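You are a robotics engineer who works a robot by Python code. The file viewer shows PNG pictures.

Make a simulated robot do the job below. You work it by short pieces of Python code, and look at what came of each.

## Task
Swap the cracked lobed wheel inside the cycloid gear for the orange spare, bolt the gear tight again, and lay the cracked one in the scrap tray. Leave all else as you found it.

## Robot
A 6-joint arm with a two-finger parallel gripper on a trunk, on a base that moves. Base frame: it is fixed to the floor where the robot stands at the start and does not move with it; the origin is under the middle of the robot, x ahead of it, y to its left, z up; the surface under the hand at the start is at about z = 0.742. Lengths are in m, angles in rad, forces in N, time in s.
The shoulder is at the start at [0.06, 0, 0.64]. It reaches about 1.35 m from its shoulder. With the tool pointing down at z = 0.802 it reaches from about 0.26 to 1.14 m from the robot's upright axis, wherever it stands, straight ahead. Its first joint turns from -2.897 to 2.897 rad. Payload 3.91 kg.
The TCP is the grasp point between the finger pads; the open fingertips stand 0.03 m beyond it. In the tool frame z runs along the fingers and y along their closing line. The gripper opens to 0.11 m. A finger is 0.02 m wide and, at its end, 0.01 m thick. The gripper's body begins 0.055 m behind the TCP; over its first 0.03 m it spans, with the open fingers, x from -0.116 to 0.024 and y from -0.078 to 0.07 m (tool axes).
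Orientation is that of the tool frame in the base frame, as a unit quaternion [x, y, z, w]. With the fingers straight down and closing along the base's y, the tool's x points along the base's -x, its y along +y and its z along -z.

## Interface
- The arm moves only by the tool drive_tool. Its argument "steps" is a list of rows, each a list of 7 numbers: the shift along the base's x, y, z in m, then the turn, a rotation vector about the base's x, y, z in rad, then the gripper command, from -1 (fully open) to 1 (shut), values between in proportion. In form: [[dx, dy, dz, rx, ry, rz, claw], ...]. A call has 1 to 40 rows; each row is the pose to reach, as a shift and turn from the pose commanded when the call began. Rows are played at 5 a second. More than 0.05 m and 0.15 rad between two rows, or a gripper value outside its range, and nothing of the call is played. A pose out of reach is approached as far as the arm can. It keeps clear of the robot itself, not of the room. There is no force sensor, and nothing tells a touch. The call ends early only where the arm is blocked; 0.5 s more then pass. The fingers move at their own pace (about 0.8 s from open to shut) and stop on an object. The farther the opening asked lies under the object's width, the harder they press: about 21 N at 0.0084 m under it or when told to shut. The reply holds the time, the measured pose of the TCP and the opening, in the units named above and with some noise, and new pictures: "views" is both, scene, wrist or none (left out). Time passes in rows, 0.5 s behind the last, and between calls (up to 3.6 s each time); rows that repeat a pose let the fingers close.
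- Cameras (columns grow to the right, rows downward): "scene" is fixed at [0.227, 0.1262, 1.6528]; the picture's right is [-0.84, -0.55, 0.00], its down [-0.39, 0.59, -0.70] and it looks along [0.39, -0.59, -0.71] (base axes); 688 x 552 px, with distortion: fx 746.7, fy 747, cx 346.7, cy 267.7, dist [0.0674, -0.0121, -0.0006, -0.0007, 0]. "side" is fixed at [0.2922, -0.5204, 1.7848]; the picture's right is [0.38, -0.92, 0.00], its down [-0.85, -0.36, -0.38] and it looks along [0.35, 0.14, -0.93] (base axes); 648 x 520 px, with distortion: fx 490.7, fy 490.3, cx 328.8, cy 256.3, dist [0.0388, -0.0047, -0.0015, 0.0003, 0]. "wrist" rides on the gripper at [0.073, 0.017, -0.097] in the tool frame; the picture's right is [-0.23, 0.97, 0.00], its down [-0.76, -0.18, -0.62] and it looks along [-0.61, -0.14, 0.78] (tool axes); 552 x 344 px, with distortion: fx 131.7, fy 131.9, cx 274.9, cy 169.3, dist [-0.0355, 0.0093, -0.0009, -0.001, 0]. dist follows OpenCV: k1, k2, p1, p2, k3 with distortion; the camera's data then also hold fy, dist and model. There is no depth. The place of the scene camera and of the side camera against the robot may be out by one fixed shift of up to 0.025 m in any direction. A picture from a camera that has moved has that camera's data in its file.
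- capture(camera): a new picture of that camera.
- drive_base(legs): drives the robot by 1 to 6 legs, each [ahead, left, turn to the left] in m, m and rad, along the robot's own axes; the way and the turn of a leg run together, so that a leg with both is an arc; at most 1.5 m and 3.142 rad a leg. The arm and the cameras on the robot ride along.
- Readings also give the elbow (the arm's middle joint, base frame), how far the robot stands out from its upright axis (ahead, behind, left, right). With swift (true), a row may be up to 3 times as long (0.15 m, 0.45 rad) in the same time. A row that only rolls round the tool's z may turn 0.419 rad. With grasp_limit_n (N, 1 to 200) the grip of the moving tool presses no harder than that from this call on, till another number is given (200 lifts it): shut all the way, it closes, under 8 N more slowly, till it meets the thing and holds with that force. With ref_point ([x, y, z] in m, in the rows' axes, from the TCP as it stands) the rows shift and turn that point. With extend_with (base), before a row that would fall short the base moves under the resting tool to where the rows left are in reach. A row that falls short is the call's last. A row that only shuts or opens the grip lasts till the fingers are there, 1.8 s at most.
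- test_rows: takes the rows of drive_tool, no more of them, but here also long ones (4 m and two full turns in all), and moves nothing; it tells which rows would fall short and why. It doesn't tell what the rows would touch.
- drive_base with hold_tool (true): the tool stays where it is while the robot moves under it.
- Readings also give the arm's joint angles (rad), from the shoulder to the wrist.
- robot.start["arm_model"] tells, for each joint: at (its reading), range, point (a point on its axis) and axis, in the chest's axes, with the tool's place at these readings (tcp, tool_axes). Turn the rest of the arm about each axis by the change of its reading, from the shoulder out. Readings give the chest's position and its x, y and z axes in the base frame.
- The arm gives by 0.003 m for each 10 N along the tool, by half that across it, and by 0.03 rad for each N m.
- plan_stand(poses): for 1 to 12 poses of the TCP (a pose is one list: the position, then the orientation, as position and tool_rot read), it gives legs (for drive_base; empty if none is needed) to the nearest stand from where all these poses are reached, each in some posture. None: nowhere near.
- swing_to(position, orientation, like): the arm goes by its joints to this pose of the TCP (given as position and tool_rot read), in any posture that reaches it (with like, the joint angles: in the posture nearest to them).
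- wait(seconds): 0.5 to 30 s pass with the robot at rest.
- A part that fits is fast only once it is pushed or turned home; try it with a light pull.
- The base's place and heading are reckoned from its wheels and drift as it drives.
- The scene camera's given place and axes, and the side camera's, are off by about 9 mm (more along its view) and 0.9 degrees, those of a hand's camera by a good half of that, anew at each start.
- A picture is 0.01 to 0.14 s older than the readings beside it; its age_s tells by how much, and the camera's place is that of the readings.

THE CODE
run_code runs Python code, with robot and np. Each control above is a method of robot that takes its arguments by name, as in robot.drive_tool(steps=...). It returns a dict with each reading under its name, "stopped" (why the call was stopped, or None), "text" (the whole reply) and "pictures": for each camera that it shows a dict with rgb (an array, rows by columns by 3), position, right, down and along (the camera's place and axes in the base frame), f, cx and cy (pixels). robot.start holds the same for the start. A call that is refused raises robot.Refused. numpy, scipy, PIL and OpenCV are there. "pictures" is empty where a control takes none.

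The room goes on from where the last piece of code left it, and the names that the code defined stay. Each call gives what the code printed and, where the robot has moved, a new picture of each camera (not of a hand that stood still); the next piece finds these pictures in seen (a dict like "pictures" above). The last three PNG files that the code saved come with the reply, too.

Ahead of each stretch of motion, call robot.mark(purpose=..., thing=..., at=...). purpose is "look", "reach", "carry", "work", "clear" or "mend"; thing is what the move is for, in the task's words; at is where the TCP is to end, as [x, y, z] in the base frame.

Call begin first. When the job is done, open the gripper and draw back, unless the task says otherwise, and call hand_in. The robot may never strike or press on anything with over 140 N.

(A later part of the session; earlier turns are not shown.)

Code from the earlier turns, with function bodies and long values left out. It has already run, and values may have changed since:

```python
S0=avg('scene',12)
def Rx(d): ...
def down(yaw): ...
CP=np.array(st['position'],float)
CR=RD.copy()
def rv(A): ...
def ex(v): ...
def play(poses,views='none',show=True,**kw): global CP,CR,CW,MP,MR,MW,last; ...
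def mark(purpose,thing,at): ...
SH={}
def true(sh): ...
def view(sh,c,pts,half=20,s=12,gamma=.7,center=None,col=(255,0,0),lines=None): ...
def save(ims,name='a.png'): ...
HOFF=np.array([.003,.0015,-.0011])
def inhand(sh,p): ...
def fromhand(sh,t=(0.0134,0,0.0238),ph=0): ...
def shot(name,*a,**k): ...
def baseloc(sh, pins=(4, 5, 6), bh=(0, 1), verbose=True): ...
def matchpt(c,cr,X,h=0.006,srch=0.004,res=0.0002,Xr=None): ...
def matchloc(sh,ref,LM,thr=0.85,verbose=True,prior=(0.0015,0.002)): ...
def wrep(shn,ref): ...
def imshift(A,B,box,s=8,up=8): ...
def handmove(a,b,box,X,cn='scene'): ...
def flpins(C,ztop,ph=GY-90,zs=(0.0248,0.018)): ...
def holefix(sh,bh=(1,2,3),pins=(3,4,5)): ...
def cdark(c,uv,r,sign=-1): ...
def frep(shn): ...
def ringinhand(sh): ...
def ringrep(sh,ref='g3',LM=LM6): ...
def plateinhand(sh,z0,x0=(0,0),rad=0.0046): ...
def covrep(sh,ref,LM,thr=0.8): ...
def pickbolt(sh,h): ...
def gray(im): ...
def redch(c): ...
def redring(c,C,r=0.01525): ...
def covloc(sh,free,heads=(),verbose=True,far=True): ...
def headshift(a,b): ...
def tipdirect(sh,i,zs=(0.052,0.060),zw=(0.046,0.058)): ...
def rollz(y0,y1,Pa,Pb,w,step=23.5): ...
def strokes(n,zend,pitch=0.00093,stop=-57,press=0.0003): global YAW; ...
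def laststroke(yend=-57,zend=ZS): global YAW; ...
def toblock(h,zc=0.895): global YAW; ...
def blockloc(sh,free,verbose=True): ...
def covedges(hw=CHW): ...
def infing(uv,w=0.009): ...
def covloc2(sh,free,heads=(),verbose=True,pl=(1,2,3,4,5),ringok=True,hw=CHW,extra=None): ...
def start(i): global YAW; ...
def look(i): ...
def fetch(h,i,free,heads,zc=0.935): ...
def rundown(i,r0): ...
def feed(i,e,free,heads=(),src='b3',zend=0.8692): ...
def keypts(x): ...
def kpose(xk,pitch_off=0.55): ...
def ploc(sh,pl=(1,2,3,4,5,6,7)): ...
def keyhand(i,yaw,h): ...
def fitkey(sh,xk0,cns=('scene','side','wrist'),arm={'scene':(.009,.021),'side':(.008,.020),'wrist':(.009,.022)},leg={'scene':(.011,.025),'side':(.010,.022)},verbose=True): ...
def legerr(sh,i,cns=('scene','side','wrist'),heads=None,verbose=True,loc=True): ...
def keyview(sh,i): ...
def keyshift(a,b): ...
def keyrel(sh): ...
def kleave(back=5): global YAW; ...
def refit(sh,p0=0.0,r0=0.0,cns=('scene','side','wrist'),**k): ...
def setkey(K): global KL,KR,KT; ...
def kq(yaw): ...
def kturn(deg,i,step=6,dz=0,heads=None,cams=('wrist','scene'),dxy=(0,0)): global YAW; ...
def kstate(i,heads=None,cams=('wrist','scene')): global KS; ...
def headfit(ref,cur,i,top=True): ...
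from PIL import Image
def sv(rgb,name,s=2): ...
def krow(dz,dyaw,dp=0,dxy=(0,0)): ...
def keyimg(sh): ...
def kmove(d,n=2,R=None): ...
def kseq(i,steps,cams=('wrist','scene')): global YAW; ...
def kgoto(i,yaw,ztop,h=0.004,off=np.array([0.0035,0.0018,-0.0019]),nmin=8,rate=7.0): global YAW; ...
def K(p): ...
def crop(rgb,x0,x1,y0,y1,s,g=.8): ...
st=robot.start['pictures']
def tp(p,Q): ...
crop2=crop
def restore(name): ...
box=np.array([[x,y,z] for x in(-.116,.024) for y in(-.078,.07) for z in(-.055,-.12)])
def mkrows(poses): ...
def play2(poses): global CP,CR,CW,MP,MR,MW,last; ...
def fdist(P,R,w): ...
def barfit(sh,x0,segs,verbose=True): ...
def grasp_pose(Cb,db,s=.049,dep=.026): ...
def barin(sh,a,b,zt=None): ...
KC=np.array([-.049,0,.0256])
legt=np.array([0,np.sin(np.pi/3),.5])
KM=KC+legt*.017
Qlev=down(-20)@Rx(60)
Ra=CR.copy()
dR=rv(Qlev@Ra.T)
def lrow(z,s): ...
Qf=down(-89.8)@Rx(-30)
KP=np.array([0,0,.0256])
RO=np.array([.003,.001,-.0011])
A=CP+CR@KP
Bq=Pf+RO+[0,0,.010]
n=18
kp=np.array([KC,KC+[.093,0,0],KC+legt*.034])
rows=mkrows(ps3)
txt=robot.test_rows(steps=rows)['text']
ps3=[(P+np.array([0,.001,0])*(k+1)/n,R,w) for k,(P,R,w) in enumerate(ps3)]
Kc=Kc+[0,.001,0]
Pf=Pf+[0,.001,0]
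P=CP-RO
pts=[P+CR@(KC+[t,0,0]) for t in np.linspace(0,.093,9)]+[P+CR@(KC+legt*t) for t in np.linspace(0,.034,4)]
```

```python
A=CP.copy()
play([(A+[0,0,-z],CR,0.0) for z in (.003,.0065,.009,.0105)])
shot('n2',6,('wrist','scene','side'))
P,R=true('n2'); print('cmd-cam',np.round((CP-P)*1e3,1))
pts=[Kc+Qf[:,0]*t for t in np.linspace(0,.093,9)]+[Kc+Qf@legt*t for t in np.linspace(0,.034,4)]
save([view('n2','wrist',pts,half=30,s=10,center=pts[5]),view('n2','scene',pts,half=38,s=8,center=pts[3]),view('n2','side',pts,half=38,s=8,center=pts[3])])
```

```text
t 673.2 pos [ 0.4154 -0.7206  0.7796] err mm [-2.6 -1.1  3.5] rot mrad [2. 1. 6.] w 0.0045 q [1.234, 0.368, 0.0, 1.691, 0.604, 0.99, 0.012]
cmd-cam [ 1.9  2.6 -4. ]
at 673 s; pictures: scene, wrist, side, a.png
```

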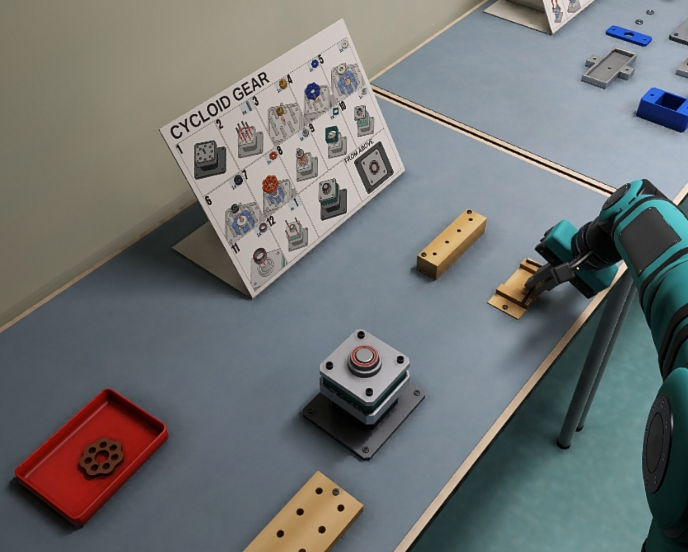

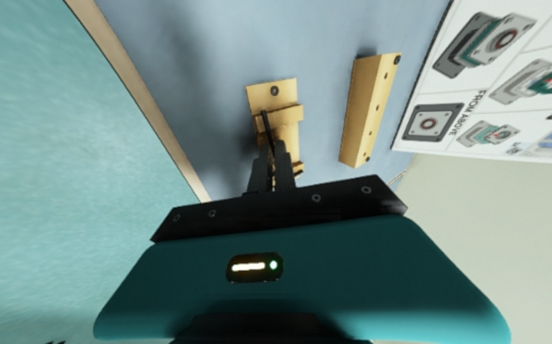

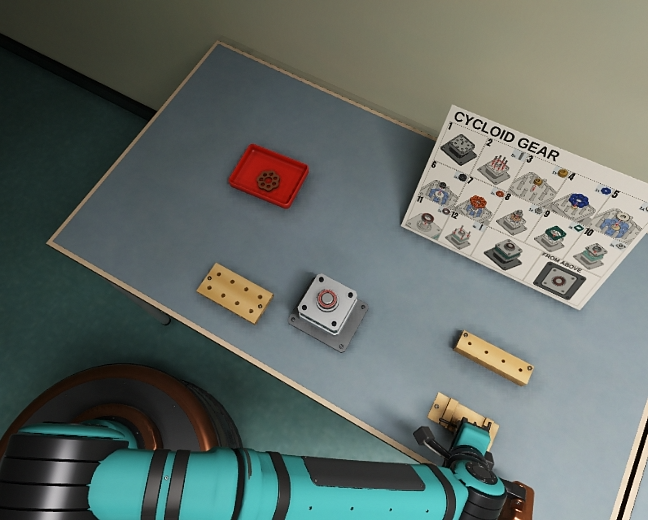

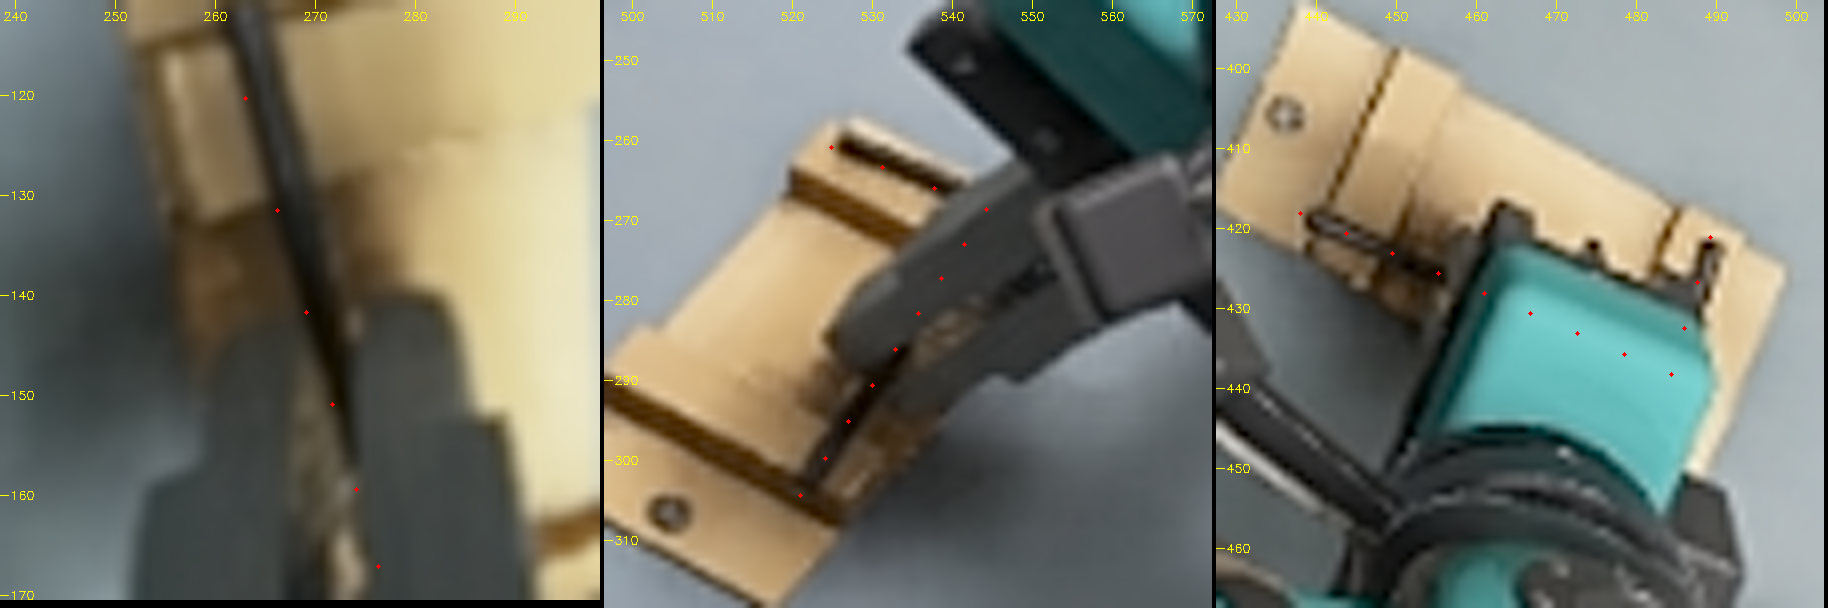

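```python
A=CP.copy(); zt=CR[:,2].copy(); E=A-zt*.04+[0,0,.085]
mark('clear','hex key',E)
ps=[(A,CR,.009),(A,CR,.012),(A-zt*.003+[0,0,.0005],CR,.013),(A-zt*.009+[0,0,.001],CR,.015),(A-zt*.018+[0,0,.005],CR,.02)]
for s,w in [(.15,.03),(.35,.045),(.58,.06),(.8,.075),(.94,.08),(1,.08)]:
    B_=A-zt*.018+[0,0,.005]; ps.append((B_+(E-B_)*s,ex(CR[:,0]*np.radians(20*s))@CR,w))
print(np.round(ps[-1][1][:,2],2)); txt=robot.test_rows(steps=mkrows(ps))['text']; print(txt[:200])
if txt.startswith('every'):
    play2(ps); shot('z1',8,('wrist','scene','side'))
    a=np.hstack([crop2(st['scene']['rgb'],470,580,240,335,6),crop2(SH['z1']['scene']['rgb'],470,580,240,335,6)]); Image.fromarray(a).save('a.png')
```

```text
[ 0.17  0.   -0.98]
every row is in reach
t 676.2 pos [ 0.3957 -0.7187  0.8979] err mm [-2.3  0.9  2.2] rot mrad [-1.  3. -5.] w 0.0805 q [1.176, 0.325, 0.0, 1.484, 0.166, 1.264, 0.351]
at 676 s; pictures: scene, wrist, side, a.png
```

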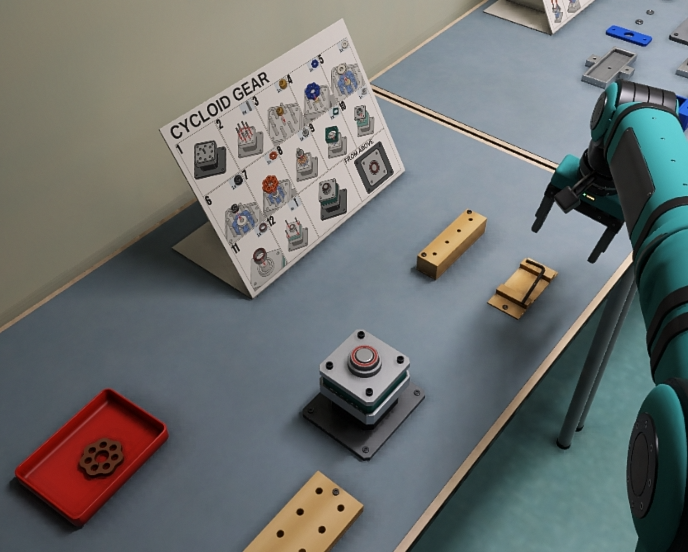

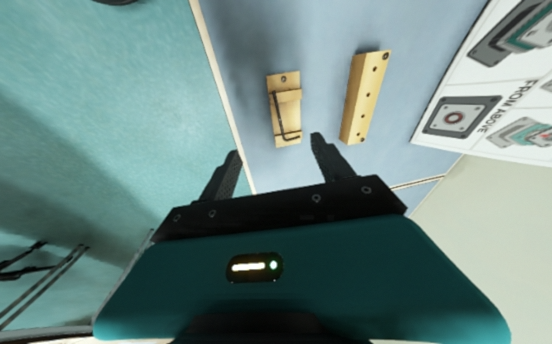

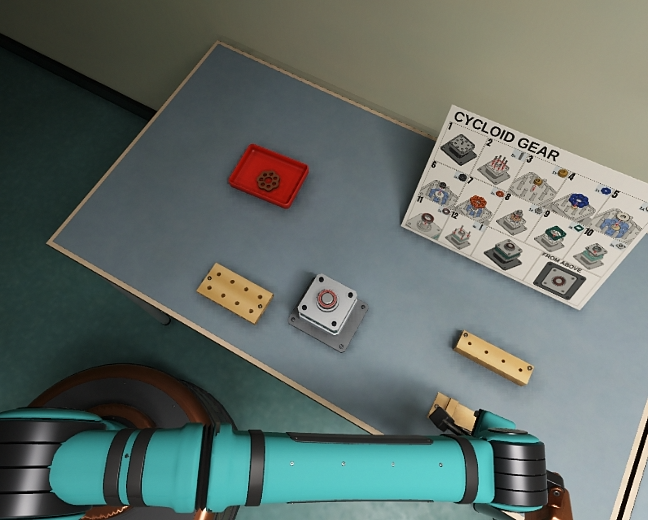

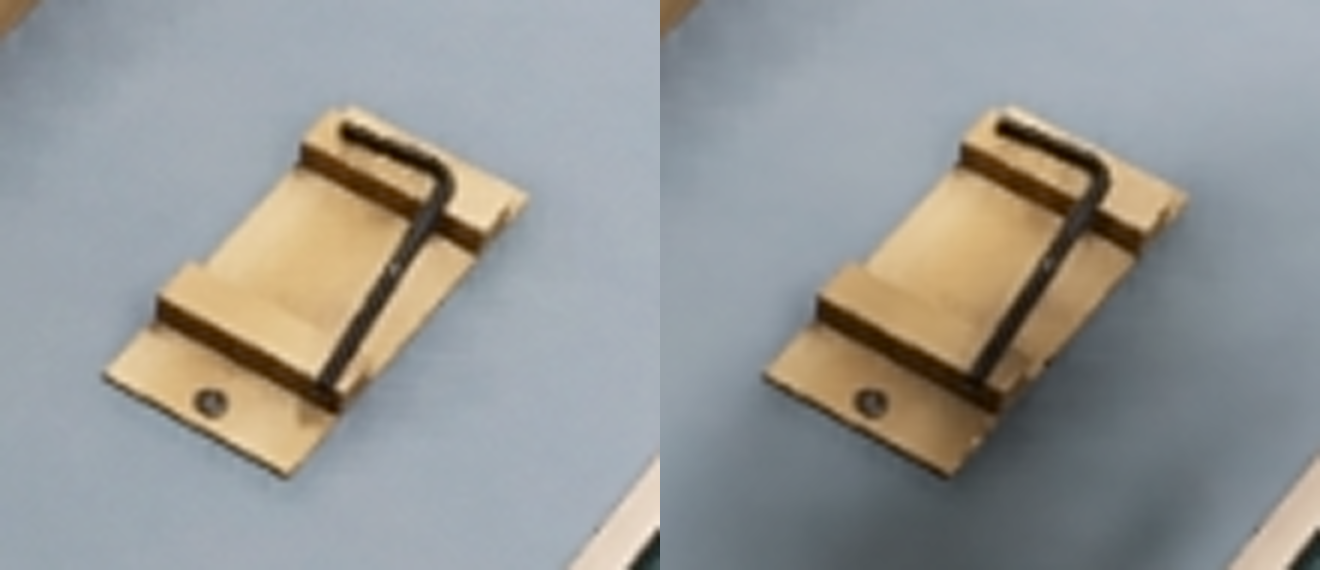

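```python
a=np.hstack([crop2(st['scene']['rgb'],295,435,320,465,6),crop2(SH['z1']['scene']['rgb'],295,435,320,465,6)]); Image.fromarray(a).save('a.png')
b=np.hstack([np.clip(st['scene']['rgb'],0,255).astype(np.uint8),np.clip(SH['z1']['scene']['rgb'],0,255).astype(np.uint8)])
c=np.hstack([np.clip(st['side']['rgb'],0,255).astype(np.uint8),np.clip(SH['z1']['side']['rgb'],0,255).astype(np.uint8)])
Image.fromarray(b).save('b.png'); Image.fromarray(c).save('c.png')
for i in range(4):
    try: print(i,headfit(S0['rgb'] if isinstance(S0,dict) else S0,SH['z1']['scene']['rgb'],i))
    except Exception as e: print(i,'err',e)
```

```text
0 (np.float64(-0.014), np.float64(0.0), 2.3)
1 (np.float64(-0.007), np.float64(-0.0), 0.8)
2 (np.float64(0.0), np.float64(-0.0), 1.8)
3 (np.float64(-0.014), np.float64(-0.02), 2.4)
at 676 s; pictures: a.png, b.png, c.png
```

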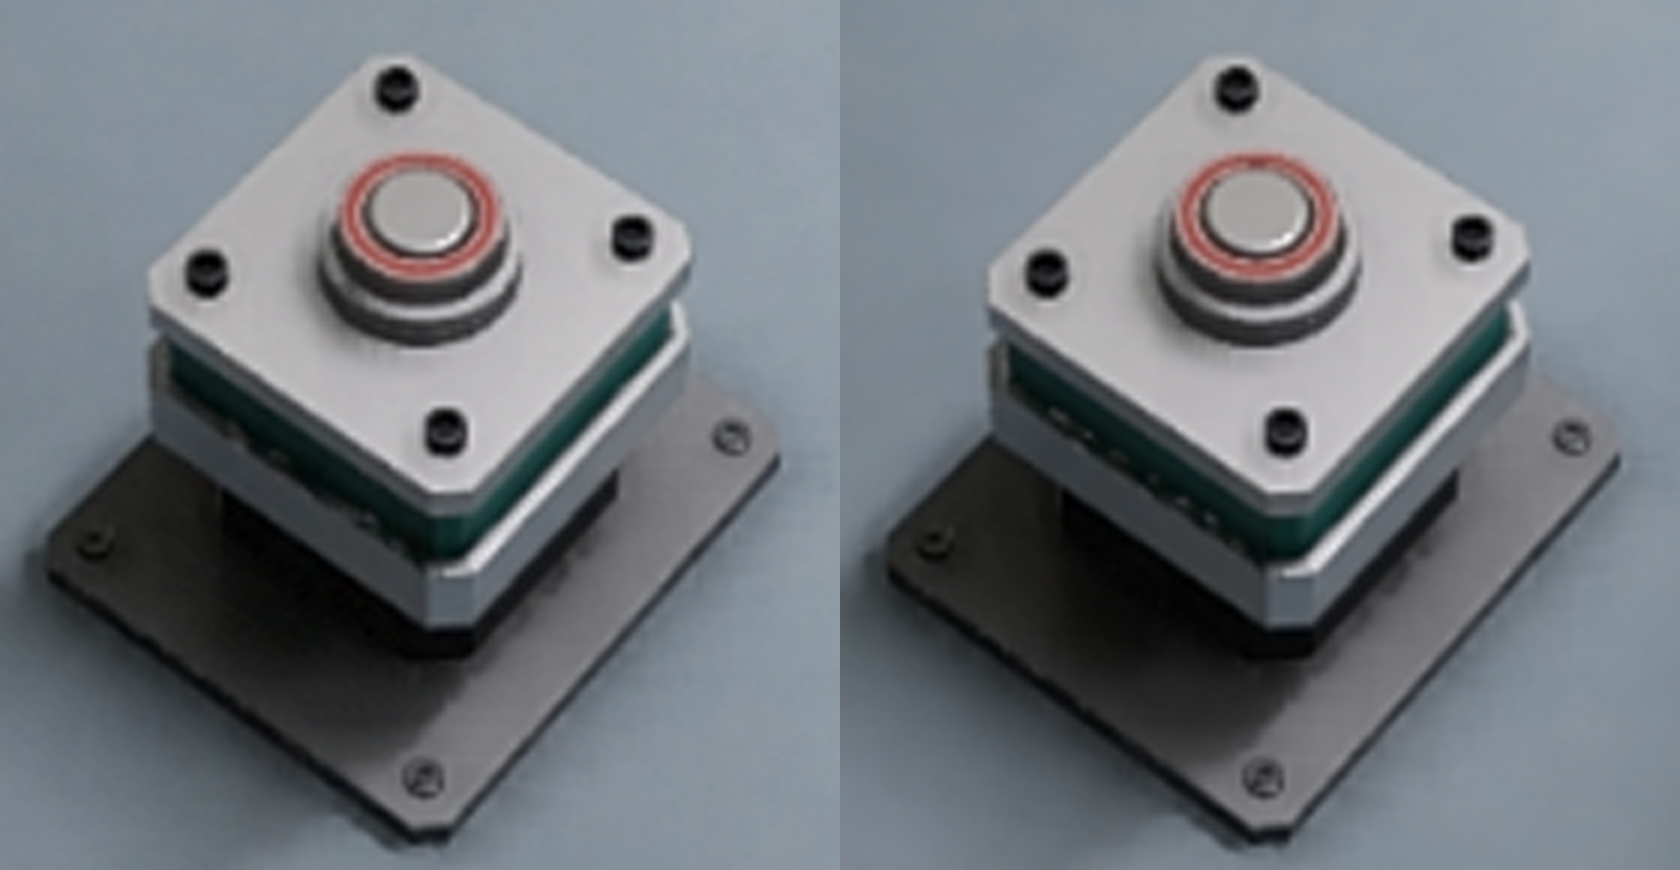

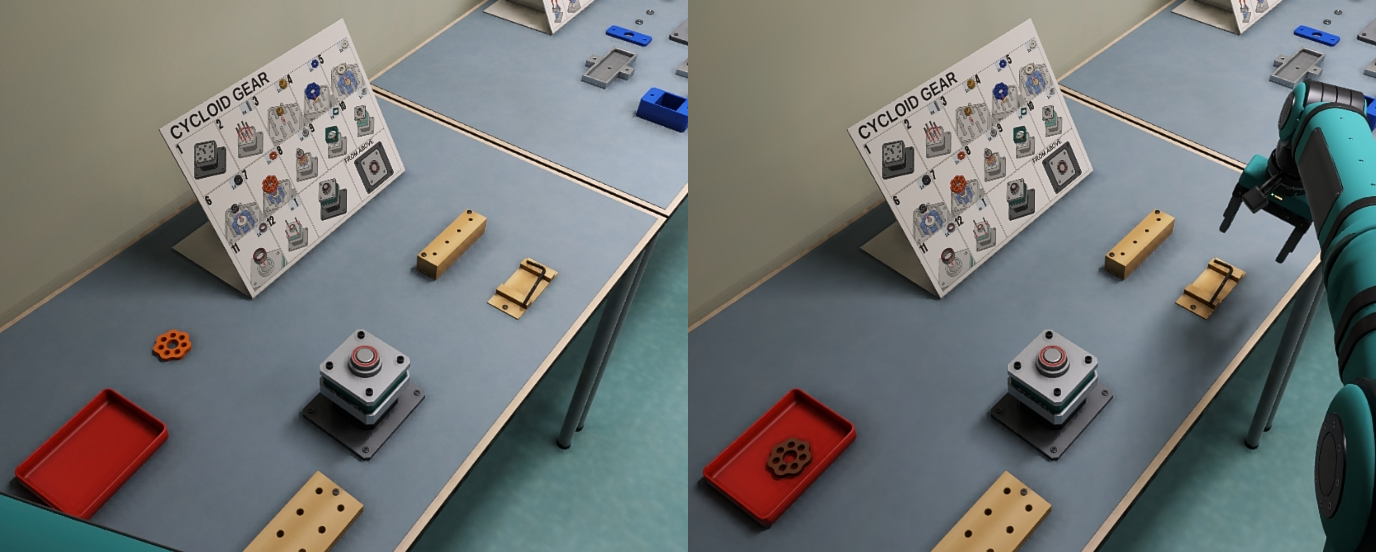

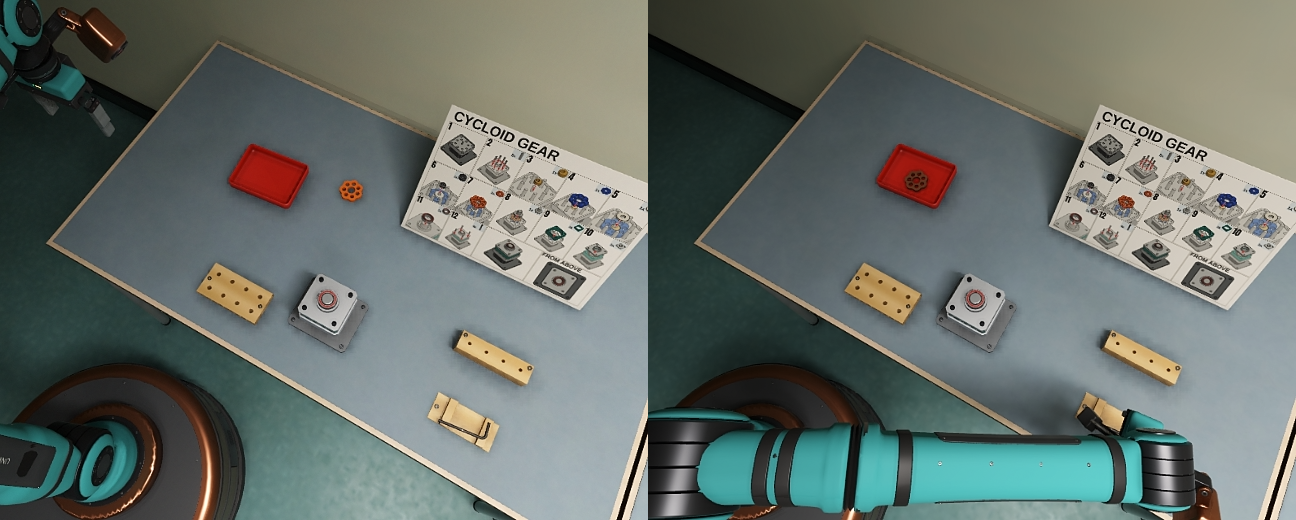

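Request:
hand_in()

```text
Handed in.
```

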